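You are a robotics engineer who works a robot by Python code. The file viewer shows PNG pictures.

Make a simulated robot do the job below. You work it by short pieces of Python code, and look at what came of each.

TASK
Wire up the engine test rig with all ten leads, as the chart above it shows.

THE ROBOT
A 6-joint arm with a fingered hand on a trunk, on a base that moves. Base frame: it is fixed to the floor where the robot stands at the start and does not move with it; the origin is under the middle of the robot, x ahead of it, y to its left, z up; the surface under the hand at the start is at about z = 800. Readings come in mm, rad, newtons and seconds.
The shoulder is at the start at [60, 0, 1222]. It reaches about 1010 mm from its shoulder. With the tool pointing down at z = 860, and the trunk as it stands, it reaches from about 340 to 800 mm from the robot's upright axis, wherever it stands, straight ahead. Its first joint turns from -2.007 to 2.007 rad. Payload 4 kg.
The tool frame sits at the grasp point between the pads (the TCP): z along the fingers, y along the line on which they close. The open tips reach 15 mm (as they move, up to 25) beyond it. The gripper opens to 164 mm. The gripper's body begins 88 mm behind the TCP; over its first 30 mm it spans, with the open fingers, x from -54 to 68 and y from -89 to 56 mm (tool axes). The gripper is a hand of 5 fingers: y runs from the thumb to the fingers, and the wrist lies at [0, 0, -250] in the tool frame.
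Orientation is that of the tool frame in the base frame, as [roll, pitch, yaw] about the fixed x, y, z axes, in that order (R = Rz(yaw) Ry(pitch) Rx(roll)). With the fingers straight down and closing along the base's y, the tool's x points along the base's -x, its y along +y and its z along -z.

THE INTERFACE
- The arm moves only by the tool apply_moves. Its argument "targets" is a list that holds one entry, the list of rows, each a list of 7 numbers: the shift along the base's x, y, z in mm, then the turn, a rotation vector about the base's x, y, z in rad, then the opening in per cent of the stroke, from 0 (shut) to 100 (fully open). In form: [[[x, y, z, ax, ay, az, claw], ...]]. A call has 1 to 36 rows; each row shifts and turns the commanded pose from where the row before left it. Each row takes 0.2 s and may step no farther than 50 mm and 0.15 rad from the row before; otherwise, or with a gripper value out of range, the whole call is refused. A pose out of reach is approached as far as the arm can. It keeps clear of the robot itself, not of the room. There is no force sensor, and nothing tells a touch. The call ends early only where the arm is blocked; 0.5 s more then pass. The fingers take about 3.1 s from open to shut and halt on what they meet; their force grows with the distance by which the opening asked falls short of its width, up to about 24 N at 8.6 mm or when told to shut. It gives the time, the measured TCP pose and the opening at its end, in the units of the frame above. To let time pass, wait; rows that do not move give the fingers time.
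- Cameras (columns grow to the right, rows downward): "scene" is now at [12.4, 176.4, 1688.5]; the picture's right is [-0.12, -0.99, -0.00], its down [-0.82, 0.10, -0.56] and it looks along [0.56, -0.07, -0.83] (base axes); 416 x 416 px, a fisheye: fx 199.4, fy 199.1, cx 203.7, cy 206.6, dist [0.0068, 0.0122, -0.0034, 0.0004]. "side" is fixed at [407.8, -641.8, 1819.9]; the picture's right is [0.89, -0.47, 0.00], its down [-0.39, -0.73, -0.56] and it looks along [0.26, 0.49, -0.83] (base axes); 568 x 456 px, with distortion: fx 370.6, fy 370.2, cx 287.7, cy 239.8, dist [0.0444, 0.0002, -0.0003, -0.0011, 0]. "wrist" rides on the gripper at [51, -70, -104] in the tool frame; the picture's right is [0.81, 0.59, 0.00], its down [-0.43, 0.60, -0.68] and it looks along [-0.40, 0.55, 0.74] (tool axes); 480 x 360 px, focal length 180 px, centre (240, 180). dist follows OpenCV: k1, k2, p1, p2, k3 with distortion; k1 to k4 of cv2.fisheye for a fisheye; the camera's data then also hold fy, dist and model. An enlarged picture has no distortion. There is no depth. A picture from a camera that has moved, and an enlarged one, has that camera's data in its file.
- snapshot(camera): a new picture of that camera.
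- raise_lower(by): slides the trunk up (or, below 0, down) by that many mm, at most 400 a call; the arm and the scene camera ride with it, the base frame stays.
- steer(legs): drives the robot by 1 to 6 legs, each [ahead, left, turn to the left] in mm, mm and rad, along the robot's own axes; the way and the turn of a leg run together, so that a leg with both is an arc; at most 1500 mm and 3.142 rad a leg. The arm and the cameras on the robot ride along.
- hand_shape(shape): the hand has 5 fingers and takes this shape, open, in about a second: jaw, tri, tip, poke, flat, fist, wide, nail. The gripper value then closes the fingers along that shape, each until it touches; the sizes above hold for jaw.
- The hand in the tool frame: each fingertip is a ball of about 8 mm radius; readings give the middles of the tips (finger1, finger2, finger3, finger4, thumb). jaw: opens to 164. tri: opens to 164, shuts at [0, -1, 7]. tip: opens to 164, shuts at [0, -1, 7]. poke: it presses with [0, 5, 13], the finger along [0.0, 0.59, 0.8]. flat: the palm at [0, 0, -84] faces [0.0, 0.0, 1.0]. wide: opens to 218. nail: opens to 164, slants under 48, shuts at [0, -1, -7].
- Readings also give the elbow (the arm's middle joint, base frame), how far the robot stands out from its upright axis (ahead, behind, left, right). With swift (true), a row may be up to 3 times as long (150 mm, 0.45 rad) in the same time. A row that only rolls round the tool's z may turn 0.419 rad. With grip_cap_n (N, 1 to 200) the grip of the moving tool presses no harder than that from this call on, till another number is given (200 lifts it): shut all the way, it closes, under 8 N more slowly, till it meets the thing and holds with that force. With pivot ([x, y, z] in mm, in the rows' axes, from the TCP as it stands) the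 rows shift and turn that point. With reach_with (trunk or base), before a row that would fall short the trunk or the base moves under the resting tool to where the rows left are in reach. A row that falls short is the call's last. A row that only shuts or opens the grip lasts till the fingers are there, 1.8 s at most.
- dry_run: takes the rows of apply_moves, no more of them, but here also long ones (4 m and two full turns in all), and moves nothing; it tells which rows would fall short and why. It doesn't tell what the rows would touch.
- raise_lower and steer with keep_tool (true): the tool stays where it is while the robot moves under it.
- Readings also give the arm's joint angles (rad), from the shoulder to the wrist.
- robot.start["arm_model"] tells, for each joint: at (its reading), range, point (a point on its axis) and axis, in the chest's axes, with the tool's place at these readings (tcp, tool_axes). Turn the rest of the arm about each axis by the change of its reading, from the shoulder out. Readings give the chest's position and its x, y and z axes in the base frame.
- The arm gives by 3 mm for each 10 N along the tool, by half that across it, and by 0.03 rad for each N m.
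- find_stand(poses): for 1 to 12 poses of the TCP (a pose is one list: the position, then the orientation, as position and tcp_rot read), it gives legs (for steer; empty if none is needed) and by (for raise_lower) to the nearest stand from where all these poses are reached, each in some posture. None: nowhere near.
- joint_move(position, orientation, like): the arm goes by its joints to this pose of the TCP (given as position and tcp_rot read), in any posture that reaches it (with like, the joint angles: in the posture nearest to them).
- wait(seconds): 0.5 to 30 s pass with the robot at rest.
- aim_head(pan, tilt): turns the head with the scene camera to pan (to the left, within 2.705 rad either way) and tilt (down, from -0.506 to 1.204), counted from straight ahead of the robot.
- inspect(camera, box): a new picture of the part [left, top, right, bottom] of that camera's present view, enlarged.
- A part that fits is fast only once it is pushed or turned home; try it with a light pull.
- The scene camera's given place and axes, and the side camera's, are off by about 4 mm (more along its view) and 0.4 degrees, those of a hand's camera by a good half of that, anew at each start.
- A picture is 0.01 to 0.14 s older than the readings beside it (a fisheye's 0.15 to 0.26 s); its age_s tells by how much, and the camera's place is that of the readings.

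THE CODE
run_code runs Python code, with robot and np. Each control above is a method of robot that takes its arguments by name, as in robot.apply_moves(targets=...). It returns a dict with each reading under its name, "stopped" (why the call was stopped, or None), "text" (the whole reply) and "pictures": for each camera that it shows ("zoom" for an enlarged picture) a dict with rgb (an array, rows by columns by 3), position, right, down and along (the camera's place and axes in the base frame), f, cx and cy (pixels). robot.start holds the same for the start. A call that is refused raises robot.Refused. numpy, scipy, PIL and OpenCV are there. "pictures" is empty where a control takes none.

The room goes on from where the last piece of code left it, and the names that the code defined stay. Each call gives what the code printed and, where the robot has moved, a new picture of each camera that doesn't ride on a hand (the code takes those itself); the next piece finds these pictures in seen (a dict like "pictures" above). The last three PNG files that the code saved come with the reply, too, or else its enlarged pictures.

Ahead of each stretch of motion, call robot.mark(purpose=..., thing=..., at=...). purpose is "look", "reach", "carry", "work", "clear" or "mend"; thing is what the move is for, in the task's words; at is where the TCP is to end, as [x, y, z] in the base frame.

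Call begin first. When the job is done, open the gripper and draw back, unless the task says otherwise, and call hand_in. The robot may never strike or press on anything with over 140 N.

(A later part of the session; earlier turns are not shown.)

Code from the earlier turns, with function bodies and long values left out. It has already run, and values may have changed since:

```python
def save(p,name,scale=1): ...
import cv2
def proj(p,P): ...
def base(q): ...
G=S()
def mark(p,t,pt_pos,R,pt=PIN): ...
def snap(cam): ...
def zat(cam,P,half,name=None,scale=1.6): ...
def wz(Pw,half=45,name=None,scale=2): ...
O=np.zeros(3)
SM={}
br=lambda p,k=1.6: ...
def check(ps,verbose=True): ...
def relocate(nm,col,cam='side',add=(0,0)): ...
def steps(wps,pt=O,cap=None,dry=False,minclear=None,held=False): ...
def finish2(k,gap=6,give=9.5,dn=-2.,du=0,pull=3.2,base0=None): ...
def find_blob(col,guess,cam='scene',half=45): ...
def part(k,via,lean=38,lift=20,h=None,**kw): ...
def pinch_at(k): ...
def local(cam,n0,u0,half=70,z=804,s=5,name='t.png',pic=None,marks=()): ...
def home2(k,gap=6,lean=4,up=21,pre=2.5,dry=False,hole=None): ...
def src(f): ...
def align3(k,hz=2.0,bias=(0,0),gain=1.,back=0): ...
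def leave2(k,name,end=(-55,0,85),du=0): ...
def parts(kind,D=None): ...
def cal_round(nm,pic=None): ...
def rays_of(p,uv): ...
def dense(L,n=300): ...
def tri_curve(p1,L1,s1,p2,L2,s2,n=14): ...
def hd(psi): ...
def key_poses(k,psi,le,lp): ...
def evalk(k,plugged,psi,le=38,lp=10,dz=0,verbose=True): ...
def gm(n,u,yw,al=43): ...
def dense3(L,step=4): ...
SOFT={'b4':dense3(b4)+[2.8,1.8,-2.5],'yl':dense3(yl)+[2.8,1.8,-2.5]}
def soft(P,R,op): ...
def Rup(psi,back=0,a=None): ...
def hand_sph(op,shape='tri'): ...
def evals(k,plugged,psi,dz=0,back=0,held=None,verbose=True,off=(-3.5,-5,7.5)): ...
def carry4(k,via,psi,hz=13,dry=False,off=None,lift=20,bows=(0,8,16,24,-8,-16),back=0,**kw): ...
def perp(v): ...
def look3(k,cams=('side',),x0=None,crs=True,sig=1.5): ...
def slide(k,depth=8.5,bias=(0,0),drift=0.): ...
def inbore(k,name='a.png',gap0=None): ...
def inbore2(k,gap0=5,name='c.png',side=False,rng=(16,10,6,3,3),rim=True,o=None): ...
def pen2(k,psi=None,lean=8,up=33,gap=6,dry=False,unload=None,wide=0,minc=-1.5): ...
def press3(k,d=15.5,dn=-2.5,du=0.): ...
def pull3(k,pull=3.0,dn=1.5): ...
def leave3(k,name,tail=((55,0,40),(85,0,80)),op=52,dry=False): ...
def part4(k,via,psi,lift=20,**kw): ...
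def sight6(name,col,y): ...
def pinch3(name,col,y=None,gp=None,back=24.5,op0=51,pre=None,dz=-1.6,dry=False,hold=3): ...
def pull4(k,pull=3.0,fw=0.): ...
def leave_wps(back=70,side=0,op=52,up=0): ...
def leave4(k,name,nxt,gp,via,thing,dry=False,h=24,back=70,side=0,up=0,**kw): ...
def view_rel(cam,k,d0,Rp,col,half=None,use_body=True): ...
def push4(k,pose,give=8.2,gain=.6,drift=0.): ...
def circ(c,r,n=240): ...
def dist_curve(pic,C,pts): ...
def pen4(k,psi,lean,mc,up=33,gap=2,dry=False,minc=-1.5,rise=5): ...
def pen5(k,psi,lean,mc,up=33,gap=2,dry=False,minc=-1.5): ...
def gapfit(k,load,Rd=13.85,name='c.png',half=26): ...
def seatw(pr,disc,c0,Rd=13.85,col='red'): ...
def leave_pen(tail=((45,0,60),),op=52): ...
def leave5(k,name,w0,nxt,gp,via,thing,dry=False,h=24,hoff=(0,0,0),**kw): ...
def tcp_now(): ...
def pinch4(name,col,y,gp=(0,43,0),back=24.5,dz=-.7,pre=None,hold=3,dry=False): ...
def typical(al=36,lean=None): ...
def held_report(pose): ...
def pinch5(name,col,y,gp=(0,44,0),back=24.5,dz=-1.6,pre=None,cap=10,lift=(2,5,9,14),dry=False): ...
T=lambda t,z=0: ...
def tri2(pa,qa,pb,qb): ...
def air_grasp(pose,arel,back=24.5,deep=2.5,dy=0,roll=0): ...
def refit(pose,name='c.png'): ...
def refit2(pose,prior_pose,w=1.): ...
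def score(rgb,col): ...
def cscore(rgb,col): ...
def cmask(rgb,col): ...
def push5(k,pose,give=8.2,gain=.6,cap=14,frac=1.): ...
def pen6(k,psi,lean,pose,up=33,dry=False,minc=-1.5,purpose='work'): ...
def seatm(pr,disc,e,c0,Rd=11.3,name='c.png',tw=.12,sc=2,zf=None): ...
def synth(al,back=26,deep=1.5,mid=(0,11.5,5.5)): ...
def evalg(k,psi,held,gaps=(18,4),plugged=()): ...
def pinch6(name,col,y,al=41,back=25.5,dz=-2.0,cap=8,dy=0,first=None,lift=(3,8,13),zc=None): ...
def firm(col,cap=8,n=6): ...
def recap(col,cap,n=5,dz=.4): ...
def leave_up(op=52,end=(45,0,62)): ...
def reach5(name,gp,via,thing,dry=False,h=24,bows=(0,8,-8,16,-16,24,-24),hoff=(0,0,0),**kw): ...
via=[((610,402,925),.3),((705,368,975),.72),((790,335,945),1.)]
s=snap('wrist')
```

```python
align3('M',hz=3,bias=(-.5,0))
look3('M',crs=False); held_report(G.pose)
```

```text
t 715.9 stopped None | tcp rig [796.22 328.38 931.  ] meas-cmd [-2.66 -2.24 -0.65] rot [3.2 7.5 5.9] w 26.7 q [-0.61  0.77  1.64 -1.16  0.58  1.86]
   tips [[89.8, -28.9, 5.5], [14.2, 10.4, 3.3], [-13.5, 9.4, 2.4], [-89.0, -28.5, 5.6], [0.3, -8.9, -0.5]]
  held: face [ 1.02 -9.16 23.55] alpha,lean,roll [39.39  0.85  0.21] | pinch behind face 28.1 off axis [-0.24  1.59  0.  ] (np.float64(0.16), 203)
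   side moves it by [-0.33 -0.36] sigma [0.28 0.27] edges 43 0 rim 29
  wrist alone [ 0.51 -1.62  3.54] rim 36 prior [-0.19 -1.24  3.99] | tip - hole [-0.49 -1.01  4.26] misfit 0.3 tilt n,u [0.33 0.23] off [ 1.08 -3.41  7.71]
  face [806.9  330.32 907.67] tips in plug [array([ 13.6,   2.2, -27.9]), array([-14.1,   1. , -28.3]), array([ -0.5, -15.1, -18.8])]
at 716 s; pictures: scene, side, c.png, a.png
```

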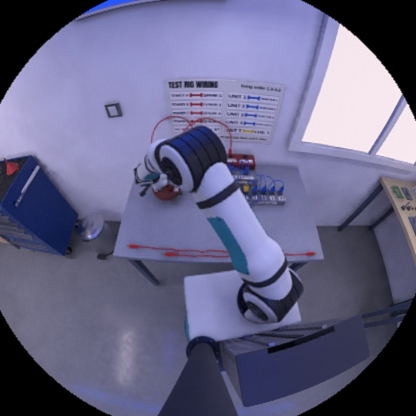

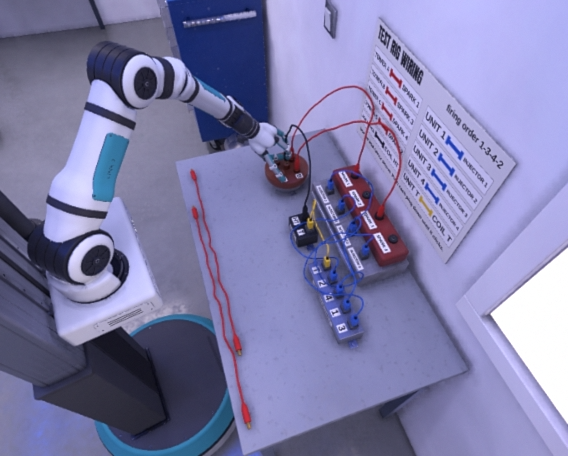

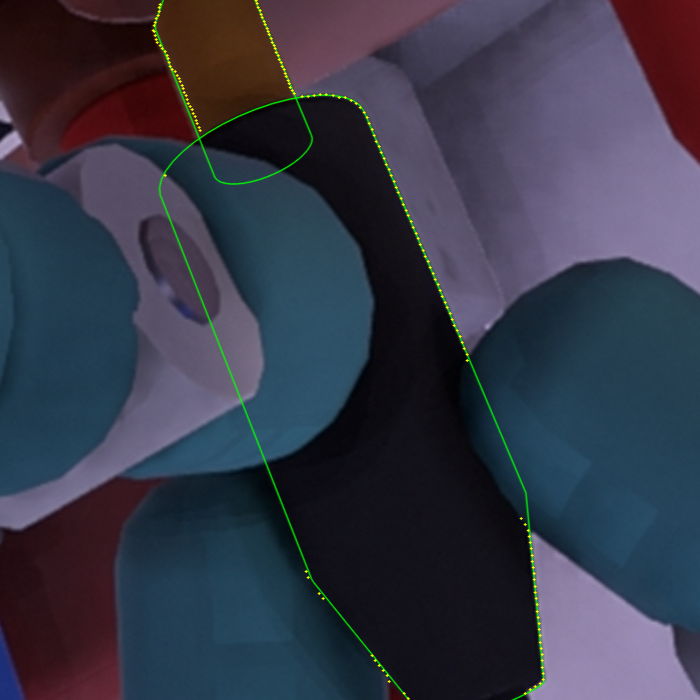

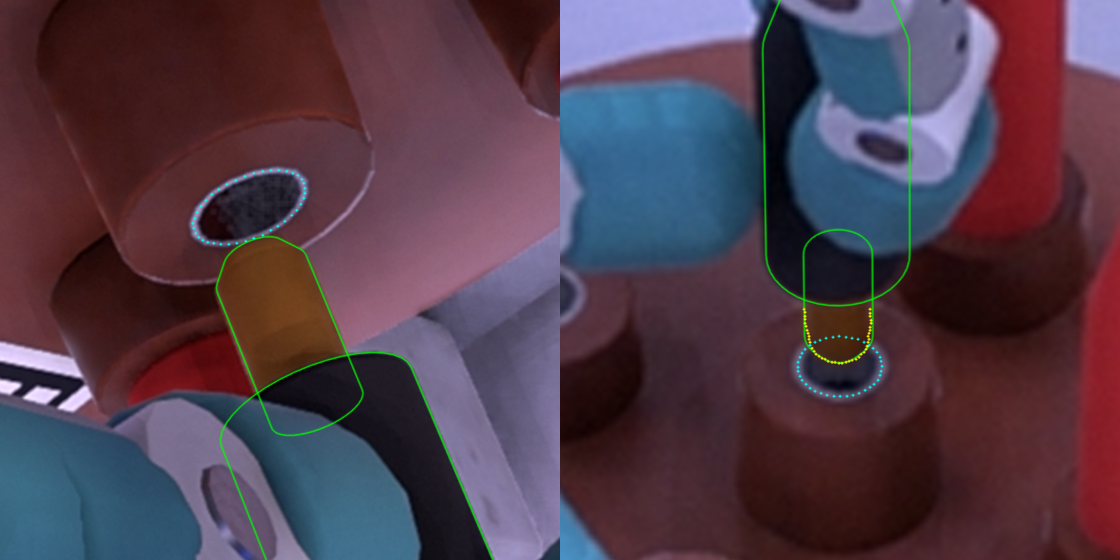

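```python
slide('M',7,bias=(-.1,-.1),drift=.1); print(G.mc0)
pose=inbore('M'); held_report(pose)
S=zat('side',base(SM['M']+[0,0,8]),16); save(br(S,1.7),'s.png',1.3)
```

```text
t 717.0 stopped None | tcp rig [796.39 329.21 921.6 ] meas-cmd [-2.78 -2.33  1.21] rot [3.  5.5 5.9] w 26.7 q [-0.61  0.79  1.63 -1.18  0.58  1.89]
   tips [[89.8, -28.9, 5.5], [14.2, 10.4, 3.3], [-13.5, 9.4, 2.4], [-89.0, -28.5, 5.6], [0.3, -8.9, -0.5]]
  down 9.4 load 1.9
-0.6855926856908354
  held: face [ 1.2  -9.32 22.44] alpha,lean,roll [41.88  1.61 -0.06] | pinch behind face 27.4 off axis [-0.08  1.24 -0.  ] (np.float64(0.13), 156)
  load 1.9 gap about 10.5 face-hole [-1.04  0.15] tilt n,u [-1.92  1.3 ] meas-cmd [-2.78 -2.33  1.21]
  face [806.43 331.54 897.17] tips in plug [array([ 13.8,   1.9, -27. ]), array([-13.9,   0.6, -27.8]), array([ -0.4, -15. , -17.4])]
at 717 s; pictures: scene, side, c.png, a.png, s.png
```

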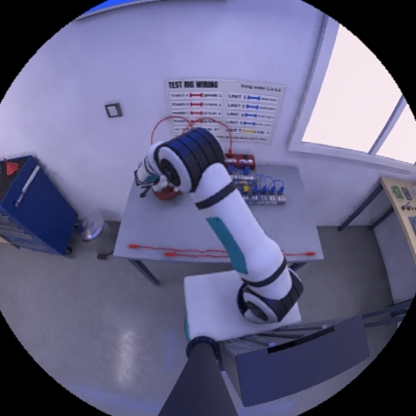

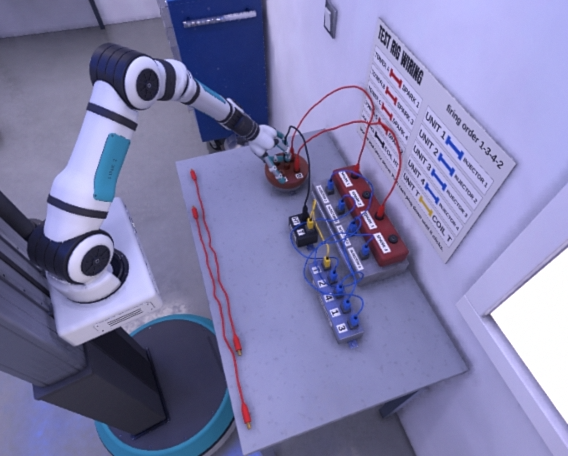

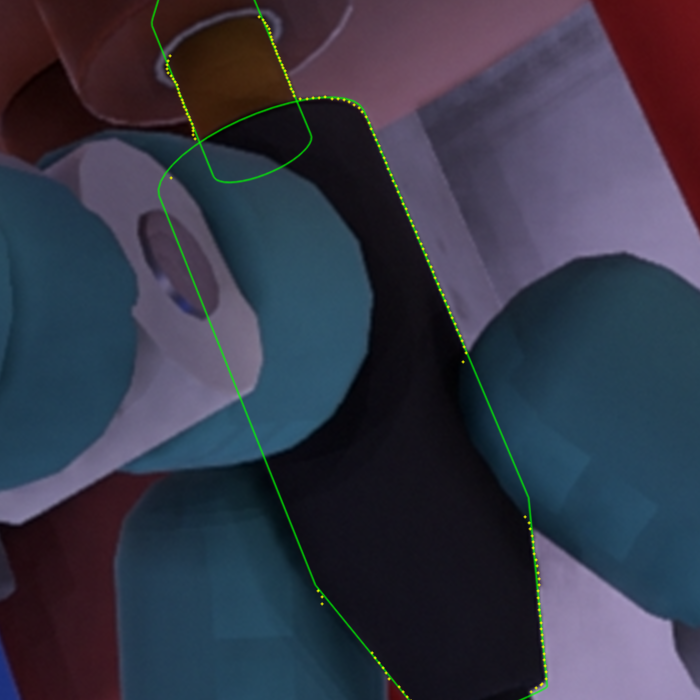

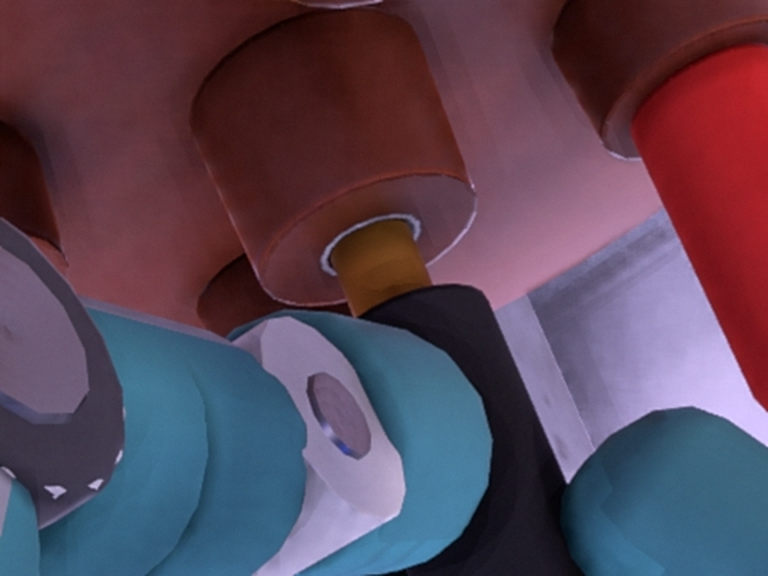

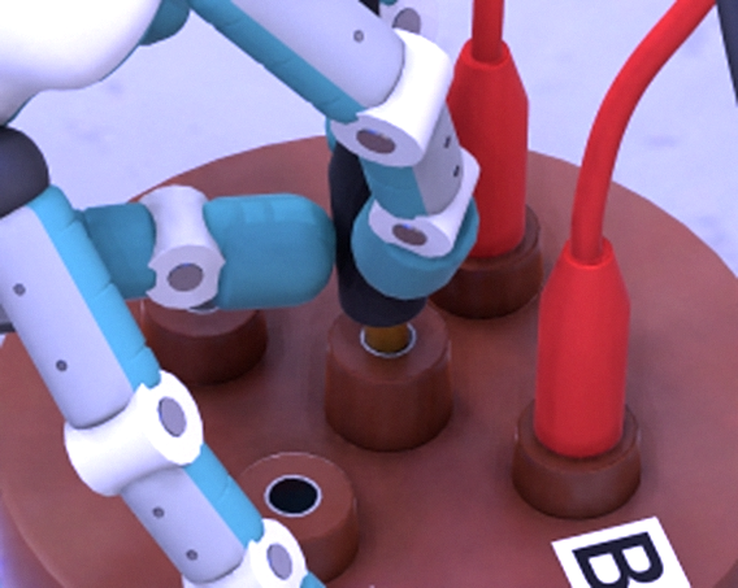

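```python
p=G.cP; R=G.cR; z0=G.P[2]; mark('work',G.thing,G.cP-[0,0,8.5],G.cR,O)
steps([(p+base(d),R,3) for d in [(-.3,.2,-2),(-.6,.4,-4),(-.8,.5,-5.5),(-.8,.5,-6.5),(-.8,.5,-7.2)]],pt=O,cap=20); print('went down',z0-G.P[2])
pose=inbore('M'); held_report(pose)
S=zat('side',base(SM['M']+[0,0,8]),16); save(br(S,1.7),'s.png',1.3)
```

```text
t 718.1 stopped None | tcp rig [796.71 329.77 918.3 ] meas-cmd [-1.66 -2.28  5.11] rot [1.7 3.6 4.9] w 26.4 q [-0.61  0.81  1.63 -1.2   0.58  1.9 ]
   tips [[89.8, -28.9, 5.5], [14.2, 10.4, 3.3], [-13.5, 9.4, 2.4], [-89.0, -28.5, 5.6], [-0.4, -7.0, -2.4]]
went down 3.300000000000068
  held: face [ 0.3  -7.72 22.91] alpha,lean,roll [35.44 -1.12 -0.12] | pinch behind face 26.6 off axis [-0.47  2.72  0.  ] (np.float64(0.15), 135)
  load 5.8 gap about 7.9 face-hole [-0.4  -0.48] tilt n,u [ 4.2  -2.33] meas-cmd [-1.66 -2.28  5.11]
  face [807.07 330.92 890.66] tips in plug [array([ 13.4,   3.4, -26.7]), array([-14.3,   2. , -26.4]), array([ -1.1, -14.1, -21. ])]
at 718 s; pictures: scene, side, c.png, a.png, s.png
```

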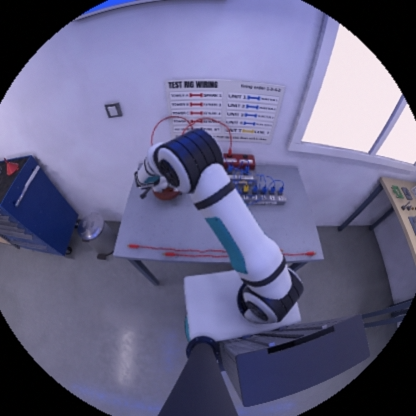

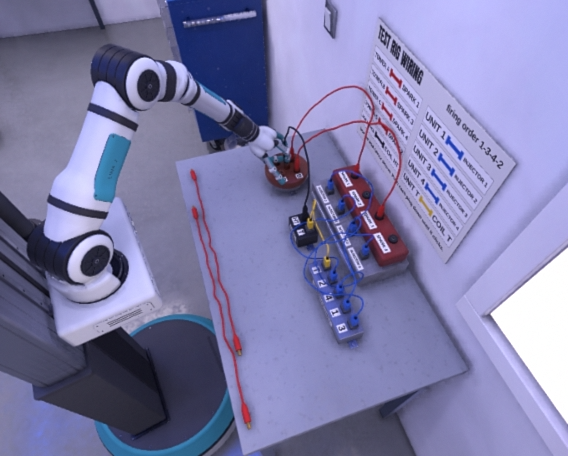

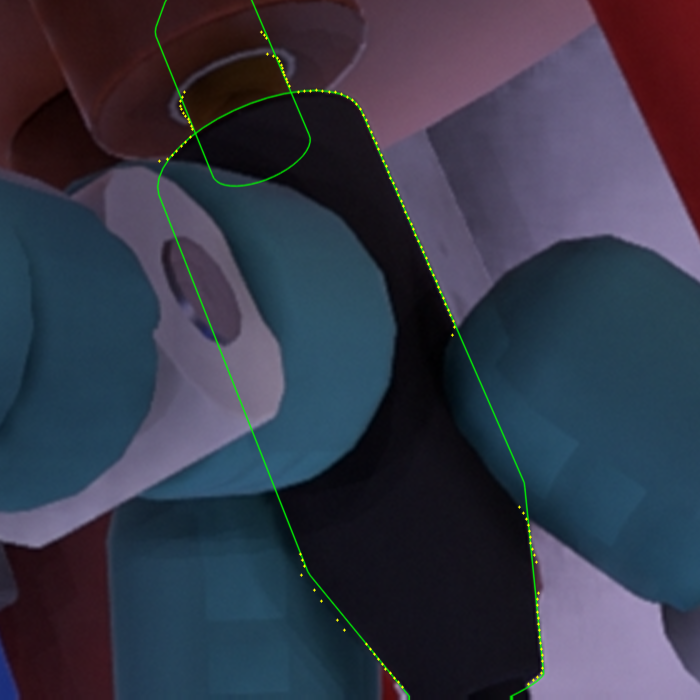

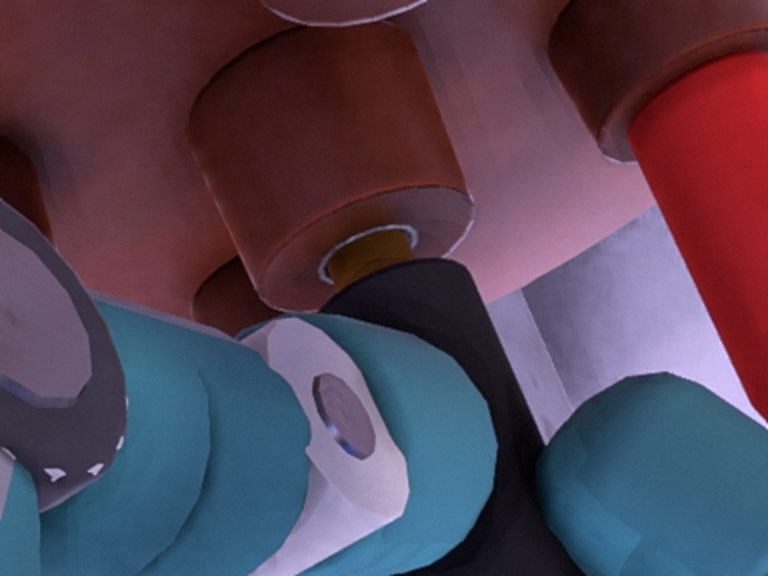

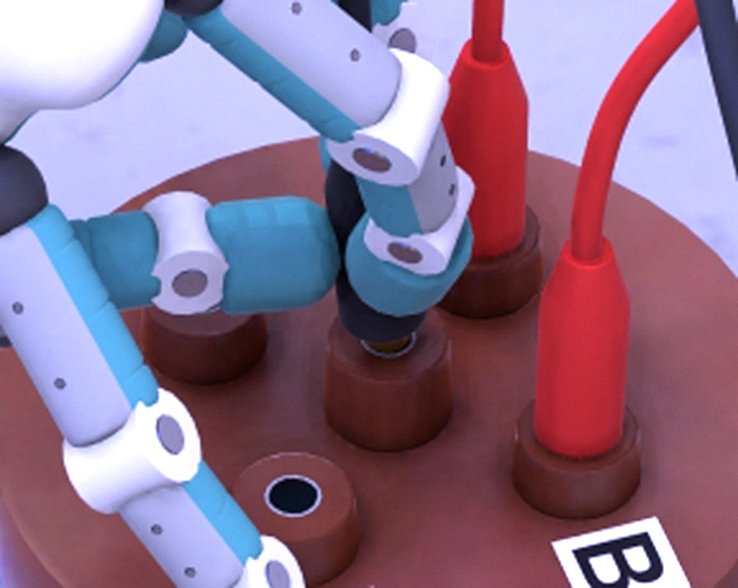

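```python
pose=push4('M',pose,give=8.0,gain=.8); held_report(pose)
S=zat('side',base(SM['M']+[0,0,8]),16); save(br(S,1.7),'s.png',1.3)
```

```text
t 719.2 stopped None | tcp rig [796.81 330.39 911.4 ] meas-cmd [-2.96 -0.87  8.26] rot [0.4 1.8 4.9] w 24.6 q [-0.61  0.83  1.62 -1.21  0.58  1.92]
   tips [[89.8, -28.9, 5.5], [13.8, 11.8, 4.1], [-12.4, 9.9, 4.3], [-89.0, -28.5, 5.6], [0.4, -5.3, -2.4]]
  asked 10.1 went down 6.9
  held: face [ 0.02 -7.41 22.32] alpha,lean,roll [39.2  -1.52  0.07] | pinch behind face 25.6 off axis [-0.   2.7 -0. ] (np.float64(0.11), 116)
  load 9.0 gap about 1.6 face-hole [ 0.86 -1.53] tilt n,u [ 0.52 -2.3 ] meas-cmd [-2.96 -0.87  8.26]
  face [808.34 329.86 881.28] tips in plug [array([ 13.1,   3.4, -26.6]), array([-13.1,   2. , -24.6]), array([ -0.2, -14. , -20.5])]
at 719 s; pictures: scene, side, c.png, a.png, s.png
```

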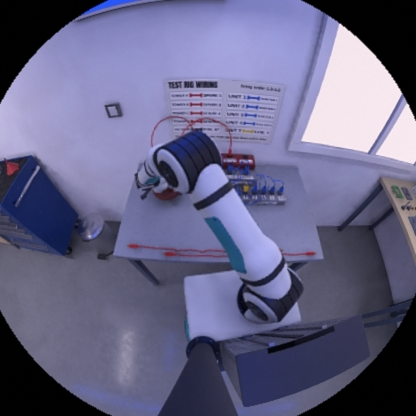

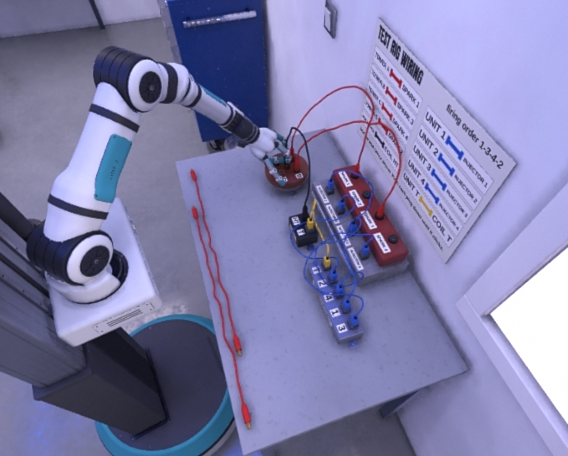

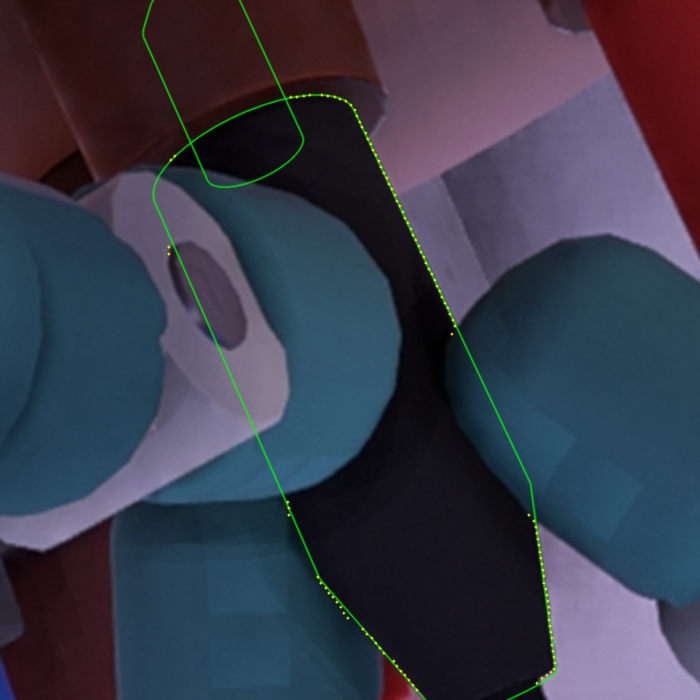

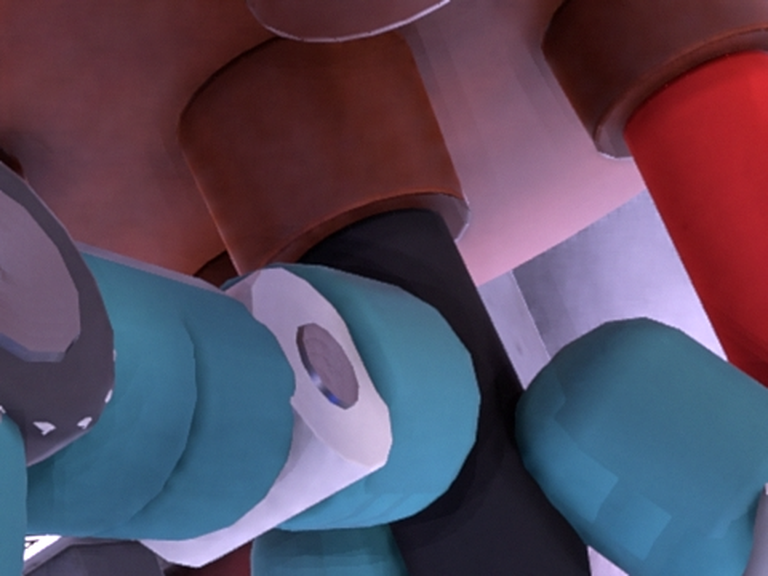

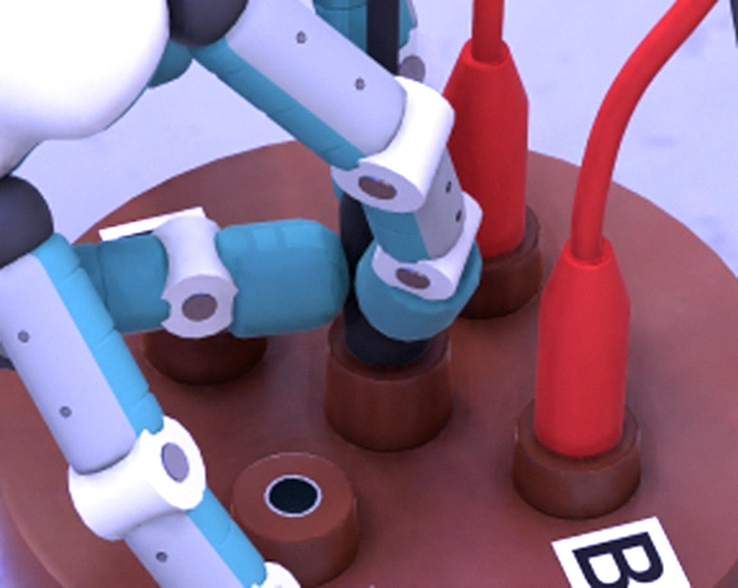

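```python
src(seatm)
def gam(p,g=.55,f=1.3): return (np.clip((p['rgb']/255.*f),0,1)**g*255).astype(np.uint8)
ims=[]
for k in ('M','B'):
    S=zat('side',base(SM[k]+[0,0,2]),14); c=proj(S,base(SM[k])); im=cv2.getRectSubPix(gam(S),(200,200),(float(c[0]),float(c[1]))); ims.append(cv2.resize(im,None,fx=3.3,fy=3.3,interpolation=cv2.INTER_CUBIC))
save(np.hstack(ims),'s.png')
pr=wz(base(G.hole+[0,0,0-9]),18); save(gam(pr),'w.png',2)
```

```text
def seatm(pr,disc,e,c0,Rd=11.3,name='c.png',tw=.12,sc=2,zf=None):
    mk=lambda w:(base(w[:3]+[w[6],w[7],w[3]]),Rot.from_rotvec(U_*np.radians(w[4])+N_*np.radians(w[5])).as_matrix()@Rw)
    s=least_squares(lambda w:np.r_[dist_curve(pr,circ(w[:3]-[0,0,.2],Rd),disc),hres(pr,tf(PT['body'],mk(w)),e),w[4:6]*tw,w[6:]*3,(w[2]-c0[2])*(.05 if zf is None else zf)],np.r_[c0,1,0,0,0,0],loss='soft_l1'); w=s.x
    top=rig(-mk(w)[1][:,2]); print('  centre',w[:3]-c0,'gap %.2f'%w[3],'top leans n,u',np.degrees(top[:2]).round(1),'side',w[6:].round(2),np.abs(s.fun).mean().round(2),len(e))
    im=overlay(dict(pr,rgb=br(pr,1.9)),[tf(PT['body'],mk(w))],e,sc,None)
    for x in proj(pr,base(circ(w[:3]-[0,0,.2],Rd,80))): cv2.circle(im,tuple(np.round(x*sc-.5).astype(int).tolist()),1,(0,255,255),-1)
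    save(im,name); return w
at 719 s; pictures: s.png, w.png
```

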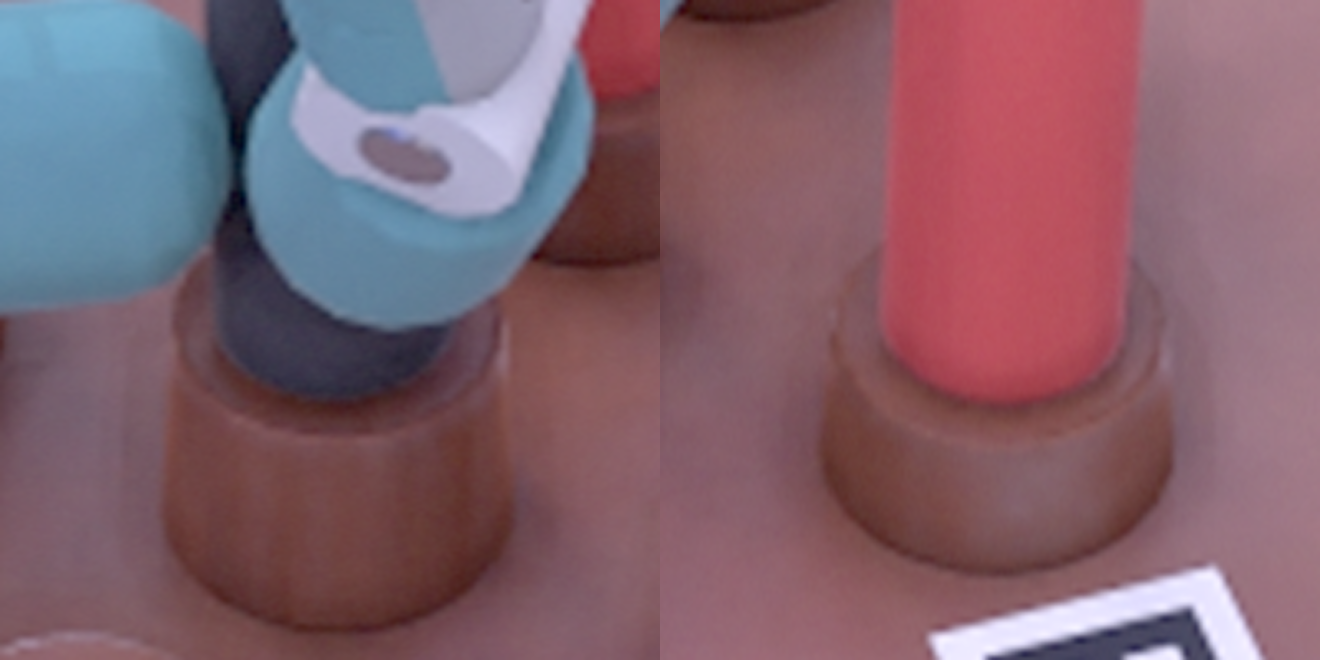

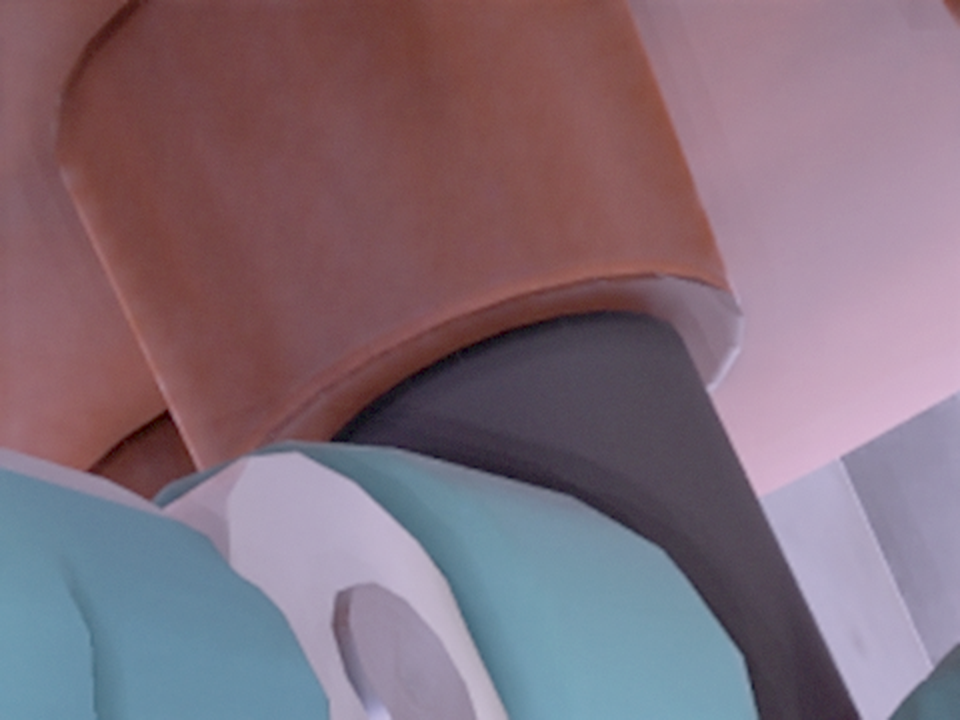

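```python
mark('work',G.thing,G.cP+[0,0,9],G.cR,O)
pull4('M',pull=3.0)
ims=[]
for k in ('M','B'):
    S=zat('side',base(SM[k]+[0,0,2]),14); c=proj(S,base(SM[k])); im=cv2.getRectSubPix(gam(S),(200,200),(float(c[0]),float(c[1]))); ims.append(cv2.resize(im,None,fx=3.3,fy=3.3,interpolation=cv2.INTER_CUBIC))
save(np.hstack(ims),'s.png')
```

```text
t 720.2 stopped None | tcp rig [796.52 330.35 913.4 ] meas-cmd [-3.26 -0.92 -1.69] rot [ 2.9 12.6  3.8] w 23.6 q [-0.61  0.81  1.63 -1.19  0.57  1.89]
   tips [[89.8, -28.9, 5.5], [13.2, 8.8, 3.3], [-12.8, 7.9, 3.0], [-89.0, -28.5, 5.6], [0.3, -6.5, 0.1]]
  came up 2.0, pull 1.0
  held: face [ 0.5  -8.95 24.3 ] alpha,lean,roll [35.45 -0.58  0.02] | pinch behind face 27.3 off axis [-0.58  1.83  0.  ] (np.float64(0.16), 126)
  load -1.0 gap about 1.0 face-hole [ 0.76 -1.05] tilt n,u [ 3.75 -1.74] meas-cmd [-3.26 -0.92 -1.69]
at 720 s; pictures: scene, side, c.png, a.png, s.png
```

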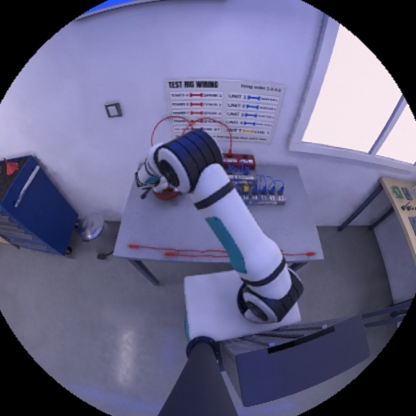

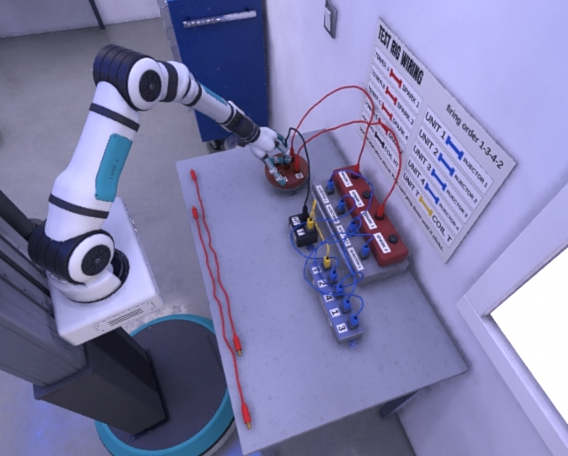

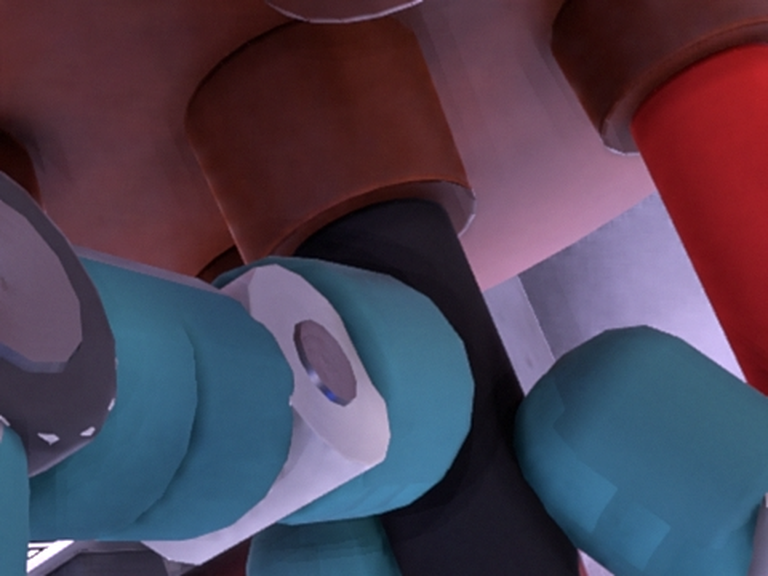

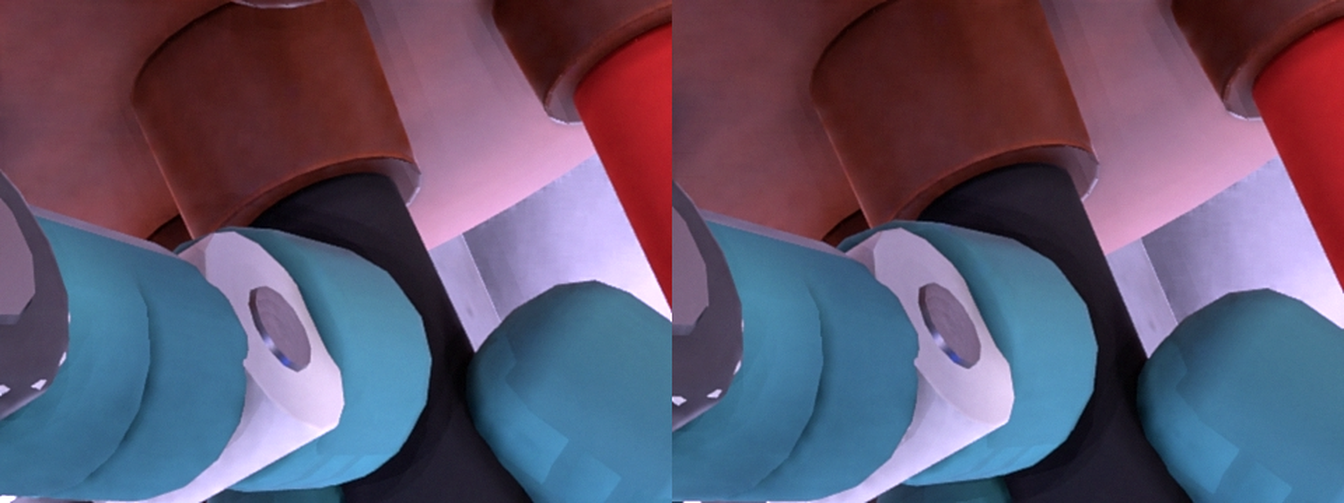

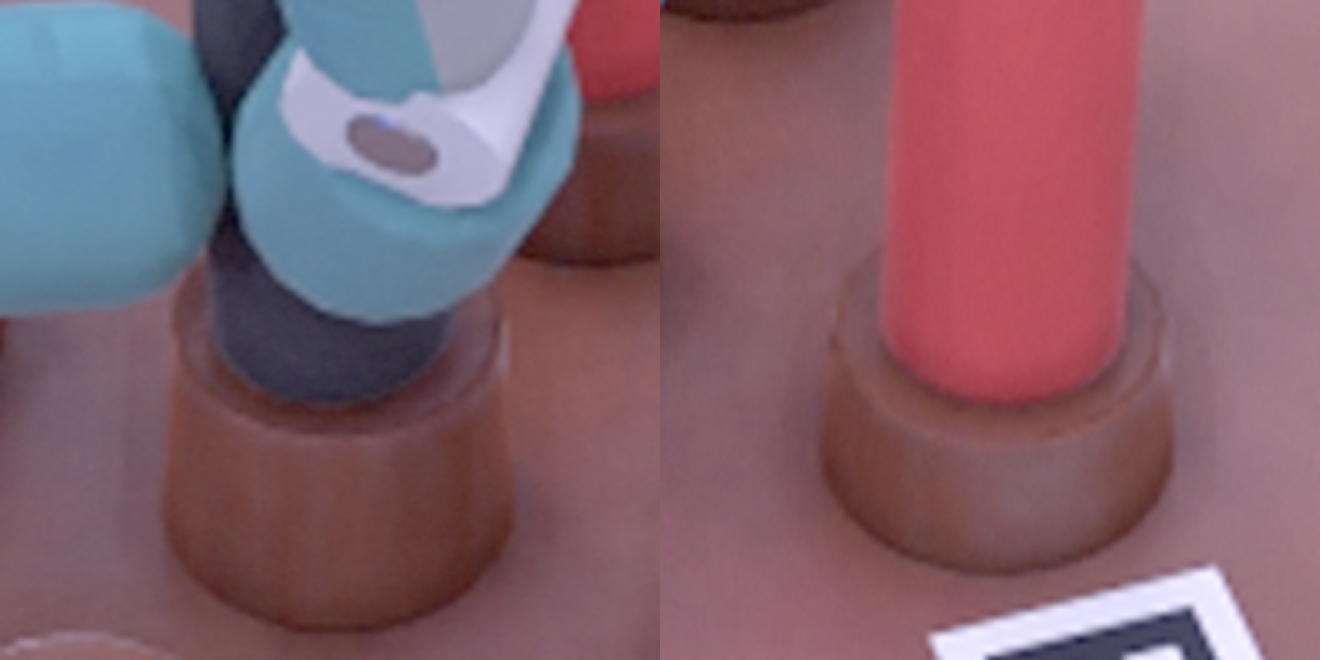

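```python
G.plugged['M']='kL'
H=synth(40,back=27,deep=1.5,mid=(0,10,3))
print('C after D');
for psi in (-30,-20,-10,0,10): evalg('C',psi,H,gaps=(18,4,0),plugged=('D',))
print('D before C')
for psi in (-30,-20,-10,0,10): evalg('D',psi,H,gaps=(18,4,0))
print('S2')
for psi in (-10,-5,0,5,10): evalg('S2',psi,H,gaps=(18,4,0))
print('S4')
for psi in (-5,0,8,15,25): evalg('S4',psi,H,gaps=(18,4,0),plugged=('S2',))
dzs=(-170,-100,-50,0,50)
gm(482.6,477,90,42); gm(453.5,300,90,42); gm(560,-100,-135,42)
for k,psi in (('S2',0),('S4',12),('S4',20)):
    for dz in (-170,-100,0,60): evals(k,[],psi,dz=dz,held=H)
s=snap('side'); save(s['rgb'],'w.png',2)
```

```text
C after D
C psi -30 ['f2-plugM 0', 'f2-bootM 2'] margin 0.57 [-1.01  0.83  2.09] {'f3-blk': 5, 'th-blk': -4}
C psi -20 ['f2-plugM 2', 'f2-bootM 5'] margin 0.71 [-1.15  0.7   2.08] {'f3-blk': 5, 'th-blk': -8}
C psi -10 ['f2-plugM 5'] margin 0.80 [-1.32  0.57  2.09] {'f3-blk': 4, 'th-blk': -8}
C psi 0 [] margin 0.72 [-1.54  0.44  2.14] {'f3-blk': 1, 'th-blk': -4}
C psi 10 [] margin 0.66 [-1.84  0.33  2.26] {'f3-blk': -2, 'f2-blk': 6, 'th-blk': 0}
D before C
D psi -30 [] margin 0.48 [-0.92  0.92  2.02] {}
D psi -20 [] margin 0.63 [-1.04  0.77  2.  ] {}
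D psi -10 [] margin 0.77 [-1.18  0.63  1.98] {}
D psi 0 [] margin 0.87 [-1.35  0.5   1.99] {}
D psi 10 ['f3-plugM 5'] margin 0.79 [-1.57  0.37  2.05] {}
S2
S2 psi -10 ['f1-S1 -7', 'f1-plugS1 -2', 'f1-bootS1 1', 'f1-cover 4'] margin 1.06 [-0.97  0.33  1.29] {'f1-b4': -8, 'f2-b4': -9, 'f4-b4': 4, 'f3-b4': 3}
S2 psi -5 ['f1-S1 -0', 'th-bootI2 2', 'f1-cover 4', 'f4-cover 4'] margin 1.13 [-0.92  0.26  1.16] {'f1-b4': -11, 'f2-b4': -9, 'f3-b4': 2}
S2 psi 0 ['th-bootI2 0', 'f1-cover 4', 'f4-cover 4'] margin 1.11 [-0.8   0.19  0.95] {'f1-b4': -4, 'f2-b4': -8, 'f3-b4': 2}
S2 psi 5 ['f4-S3 1', 'th-bootI2 2', 'f1-cover 4', 'f4-cover 4'] margin 1.10 [-0.51  0.14  0.58] {'f1-b4': -1, 'f2-b4': -7, 'f3-b4': 1}
S2 psi 10 ['f4-S3 -5', 'f4-plugS3 -0', 'f4-bootS3 3', 'f1-cover 4'] margin 1.09 [ 0.03  0.12 -0.04] {'f1-b4': 6, 'f2-b4': -5, 'f3-b4': 0}
S4
S4 psi -5 ['f1-S3 -0', 'th-bootI4 2', 'f1-cover 4', 'f1-plugS3 5'] margin 1.05 [-0.21  0.1   0.23] {}
S4 psi 0 ['th-bootI4 0', 'f1-cover 4'] margin 1.05 [ 0.47  0.11 -0.53] {}
S4 psi 8 ['f1-cover 4', 'th-bootI4 4'] margin 1.07 [ 0.93  0.2  -1.12] {}
S4 psi 15 ['f1-cover 4'] margin 1.09 [ 1.02  0.31 -1.32] {}
S4 psi 25 ['f1-cover 6'] margin 0.94 [ 1.02  0.46 -1.47] {}
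(482.6, 477, 90, 42) 0.36(0.51) 0.38(0.57) 0.42(0.63) 0.48(0.68) 0.50(0.73)
(453.5, 300, 90, 42) -0.06(0.69) -0.03(0.76) 0.02(0.83) 0.09(0.89) 0.18(0.95)
(560, -100, -135, 42) 0.01(1.41) 0.13(1.29) 0.20(1.21) 0.26(1.15) 0.32(1.10)
S2 [] psi 0 ['th-bootI2 -1', 'f1-cover 2', 'f4-cover 2'] margin 0.92 [-0.32  0.45  0.46] {'f1-b4': -4, 'f2-b4': -8, 'f3-b4': 0}
S2 [] psi 0 ['th-bootI2 -1', 'f1-cover 2', 'f4-cover 2'] margin 1.00 [-0.45  0.32  0.59] {'f1-b4': -4, 'f2-b4': -8, 'f3-b4': 0}
S2 [] psi 0 ['th-bootI2 -1', 'f1-cover 2', 'f4-cover 2'] margin 1.11 [-0.81  0.19  0.97] {'f1-b4': -4, 'f2-b4': -8, 'f3-b4': 0}
S2 [] psi 0 ['th-bootI2 -1', 'f1-cover 2', 'f4-cover 2'] margin 1.13 [-1.2   0.15  1.37] {'f1-b4': -4, 'f2-b4': -8, 'f3-b4': 0}
S4 [] psi 12 ['f1-cover 2'] margin 0.89 [ 0.49  0.48 -0.71] {}
S4 [] psi 12 ['f1-cover 2'] margin 0.98 [ 0.64  0.37 -0.88] {}
S4 [] psi 12 ['f1-cover 2'] margin 1.09 [ 1.01  0.26 -1.26] {}
S4 [] psi 12 ['f1-cover 2'] margin 1.11 [ 1.31  0.23 -1.57] {}
S4 [] psi 20 ['f1-cover 2'] margin 0.80 [ 0.62  0.58 -0.95] {}
S4 [] psi 20 ['f1-cover 2'] margin 0.91 [ 0.76  0.48 -1.11] {}
S4 [] psi 20 ['f1-cover 2'] margin 1.02 [ 1.04  0.38 -1.42] {}
S4 [] psi 20 ['f1-cover 2'] margin 1.06 [ 1.22  0.35 -1.62] {}
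at 720 s; pictures: w.png
```

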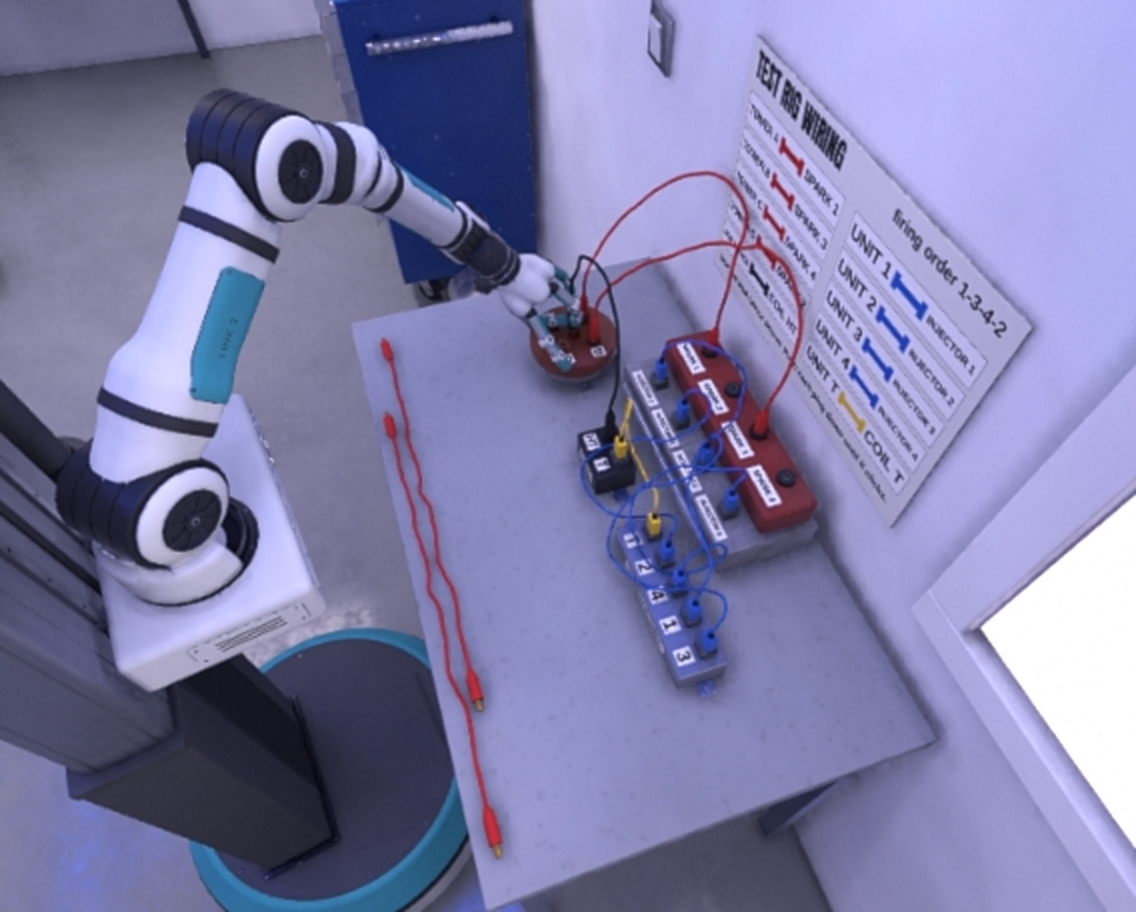

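```python
SOFT.pop('blk',None)
y=relocate('r3L','red',add=(2.6,1))
ps=leave5('M','kL',leave_wps(72),'r3L',(0,42,0),[((650,380,975),.25),((535,440,910),.8)],'red lead for TOWER D - SPARK 2',dry=True)
print(np.round(check(ps),2))
```

```text
plug [481.92 478.16 809.1 ] yaw deg 91.9 res 0.15 n 56
  near: {'f2-bootA': (1.5, 1), 'th-plugM': (1.6, 0), 'f2-plugM': (2.1, 0), 'th-M': (3.0, 0), 'f3-plugM': (3.0, 0), 'f3-bootB': (3.2, 1), 'th-bootM': (4.9, 0), 'f3-plugB': (5.4, 0), 'f2-bootM': (5.4, 0), 'f2-plugA': (5.6, 1)}
  rows 24 q end [-0.73  0.77  2.1   2.2   0.65  0.29] min|J6| 0.36 max step 0.32
  bow 0 margin [0.47 0.36 0.32] soft []
  not run
  rows 24 q end [-0.73  0.77  2.1   2.2   0.65  0.29] min|J6| 0.36 max step 0.32
[[-0.61  0.82  1.61 -1.21  0.58  1.91]
 [-0.61  0.83  1.61 -1.21  0.58  1.91]
 [-0.61  0.82  1.62 -1.2   0.58  1.91]
 [-0.61  0.82  1.62 -1.2   0.58  1.9 ]
 [-0.62  0.78  1.65 -1.18  0.59  1.9 ]
 [-0.66  0.68  1.72 -1.13  0.63  1.86]
 [-0.69  0.63  1.75 -1.03  0.63  1.86]
 [-0.71  0.6   1.77 -0.89  0.62  1.85]
 [-0.73  0.57  1.79 -0.76  0.62  1.84]
 [-0.75  0.55  1.8  -0.63  0.6   1.83]
 [-0.75  0.53  1.81 -0.49  0.58  1.82]
 [-0.75  0.52  1.83 -0.36  0.56  1.79]
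 [-0.74  0.51  1.84 -0.22  0.52  1.76]
 [-0.73  0.51  1.87 -0.06  0.48  1.7 ]
 [-0.72  0.51  1.89  0.11  0.44  1.62]
 [-0.7   0.52  1.92  0.32  0.41  1.51]
 [-0.69  0.53  1.94  0.57  0.38  1.35]
 [-0.69  0.55  1.97  0.87  0.36  1.15]
 [-0.68  0.57  2.01  1.18  0.37  0.93]
 [-0.68  0.6   2.04  1.49  0.4   0.71]
 [-0.69  0.64  2.06  1.77  0.46  0.53]
 [-0.71  0.7   2.09  2.01  0.54  0.39]
 [-0.72  0.75  2.09  2.14  0.62  0.32]
 [-0.73  0.77  2.1   2.2   0.65  0.29]]
at 720 s; pictures: c.png
```

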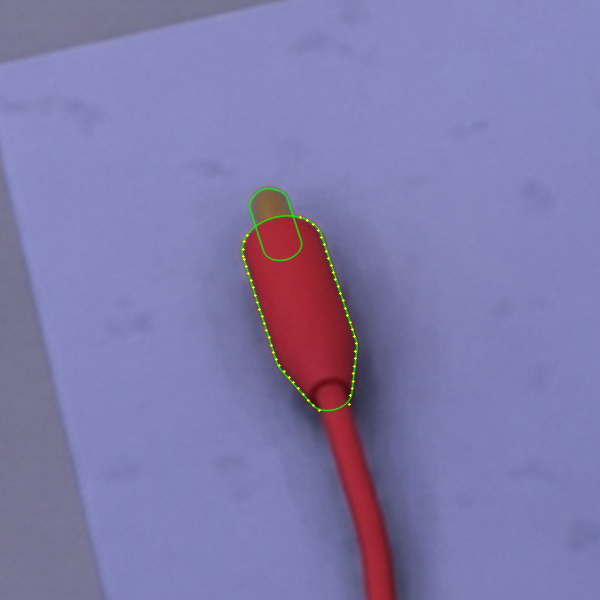

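```python
leave5('M','kL',leave_wps(72),'r3L',(0,42,0),[((650,380,975),.25),((535,440,910),.8)],'red lead for TOWER D - SPARK 2',wmax=.105)
n,u,yw,_=G.lying['r3L']; y,pitch=sight6('r3L','red',np.array([n,u,808.5,yw])); G.y=y
s=snap('wrist'); save(br(s,1.2),'w.png',2)
S=zat('side',base([800,300,920]),70); save(br(S,1.3),'s.png',1.4)
```

```text
near: {'th-plugM': (1.4, 0), 'f2-bootA': (1.7, 1), 'f2-plugM': (1.8, 0), 'f3-plugM': (2.8, 0), 'th-M': (2.9, 0), 'f3-bootB': (3.2, 1), 'th-bootM': (4.7, 0), 'f2-bootM': (5.1, 0), 'f3-plugB': (5.3, 1), 'f2-plugA': (5.4, 1)}
  rows 27 q end [-0.73  0.77  2.1   2.2   0.65  0.29] min|J6| 0.36 max step 0.27
  bow 0 margin [0.47 0.36 0.27] soft []
t 726.6 stopped None | tcp rig [482.22 465.04 858.7 ] meas-cmd [-2.68 -2.56  1.88] rot [ 3.1 -6.9 -1. ] w 52.3 q [-0.73  0.76  2.11  2.22  0.66  0.28]
   tips [[112.7, -36.2, -11.9], [20.3, 26.3, 6.2], [-19.9, 27.0, 6.1], [-112.9, -36.5, -11.3], [0.4, -33.9, 5.5]]
  face [487.53 478.93 808.76] yaw 91.8 pitch 0.3 axis height at the pinch 808.6 (np.float64(0.14), 202)
at 727 s; pictures: scene, side, c.png, w.png, s.png
```

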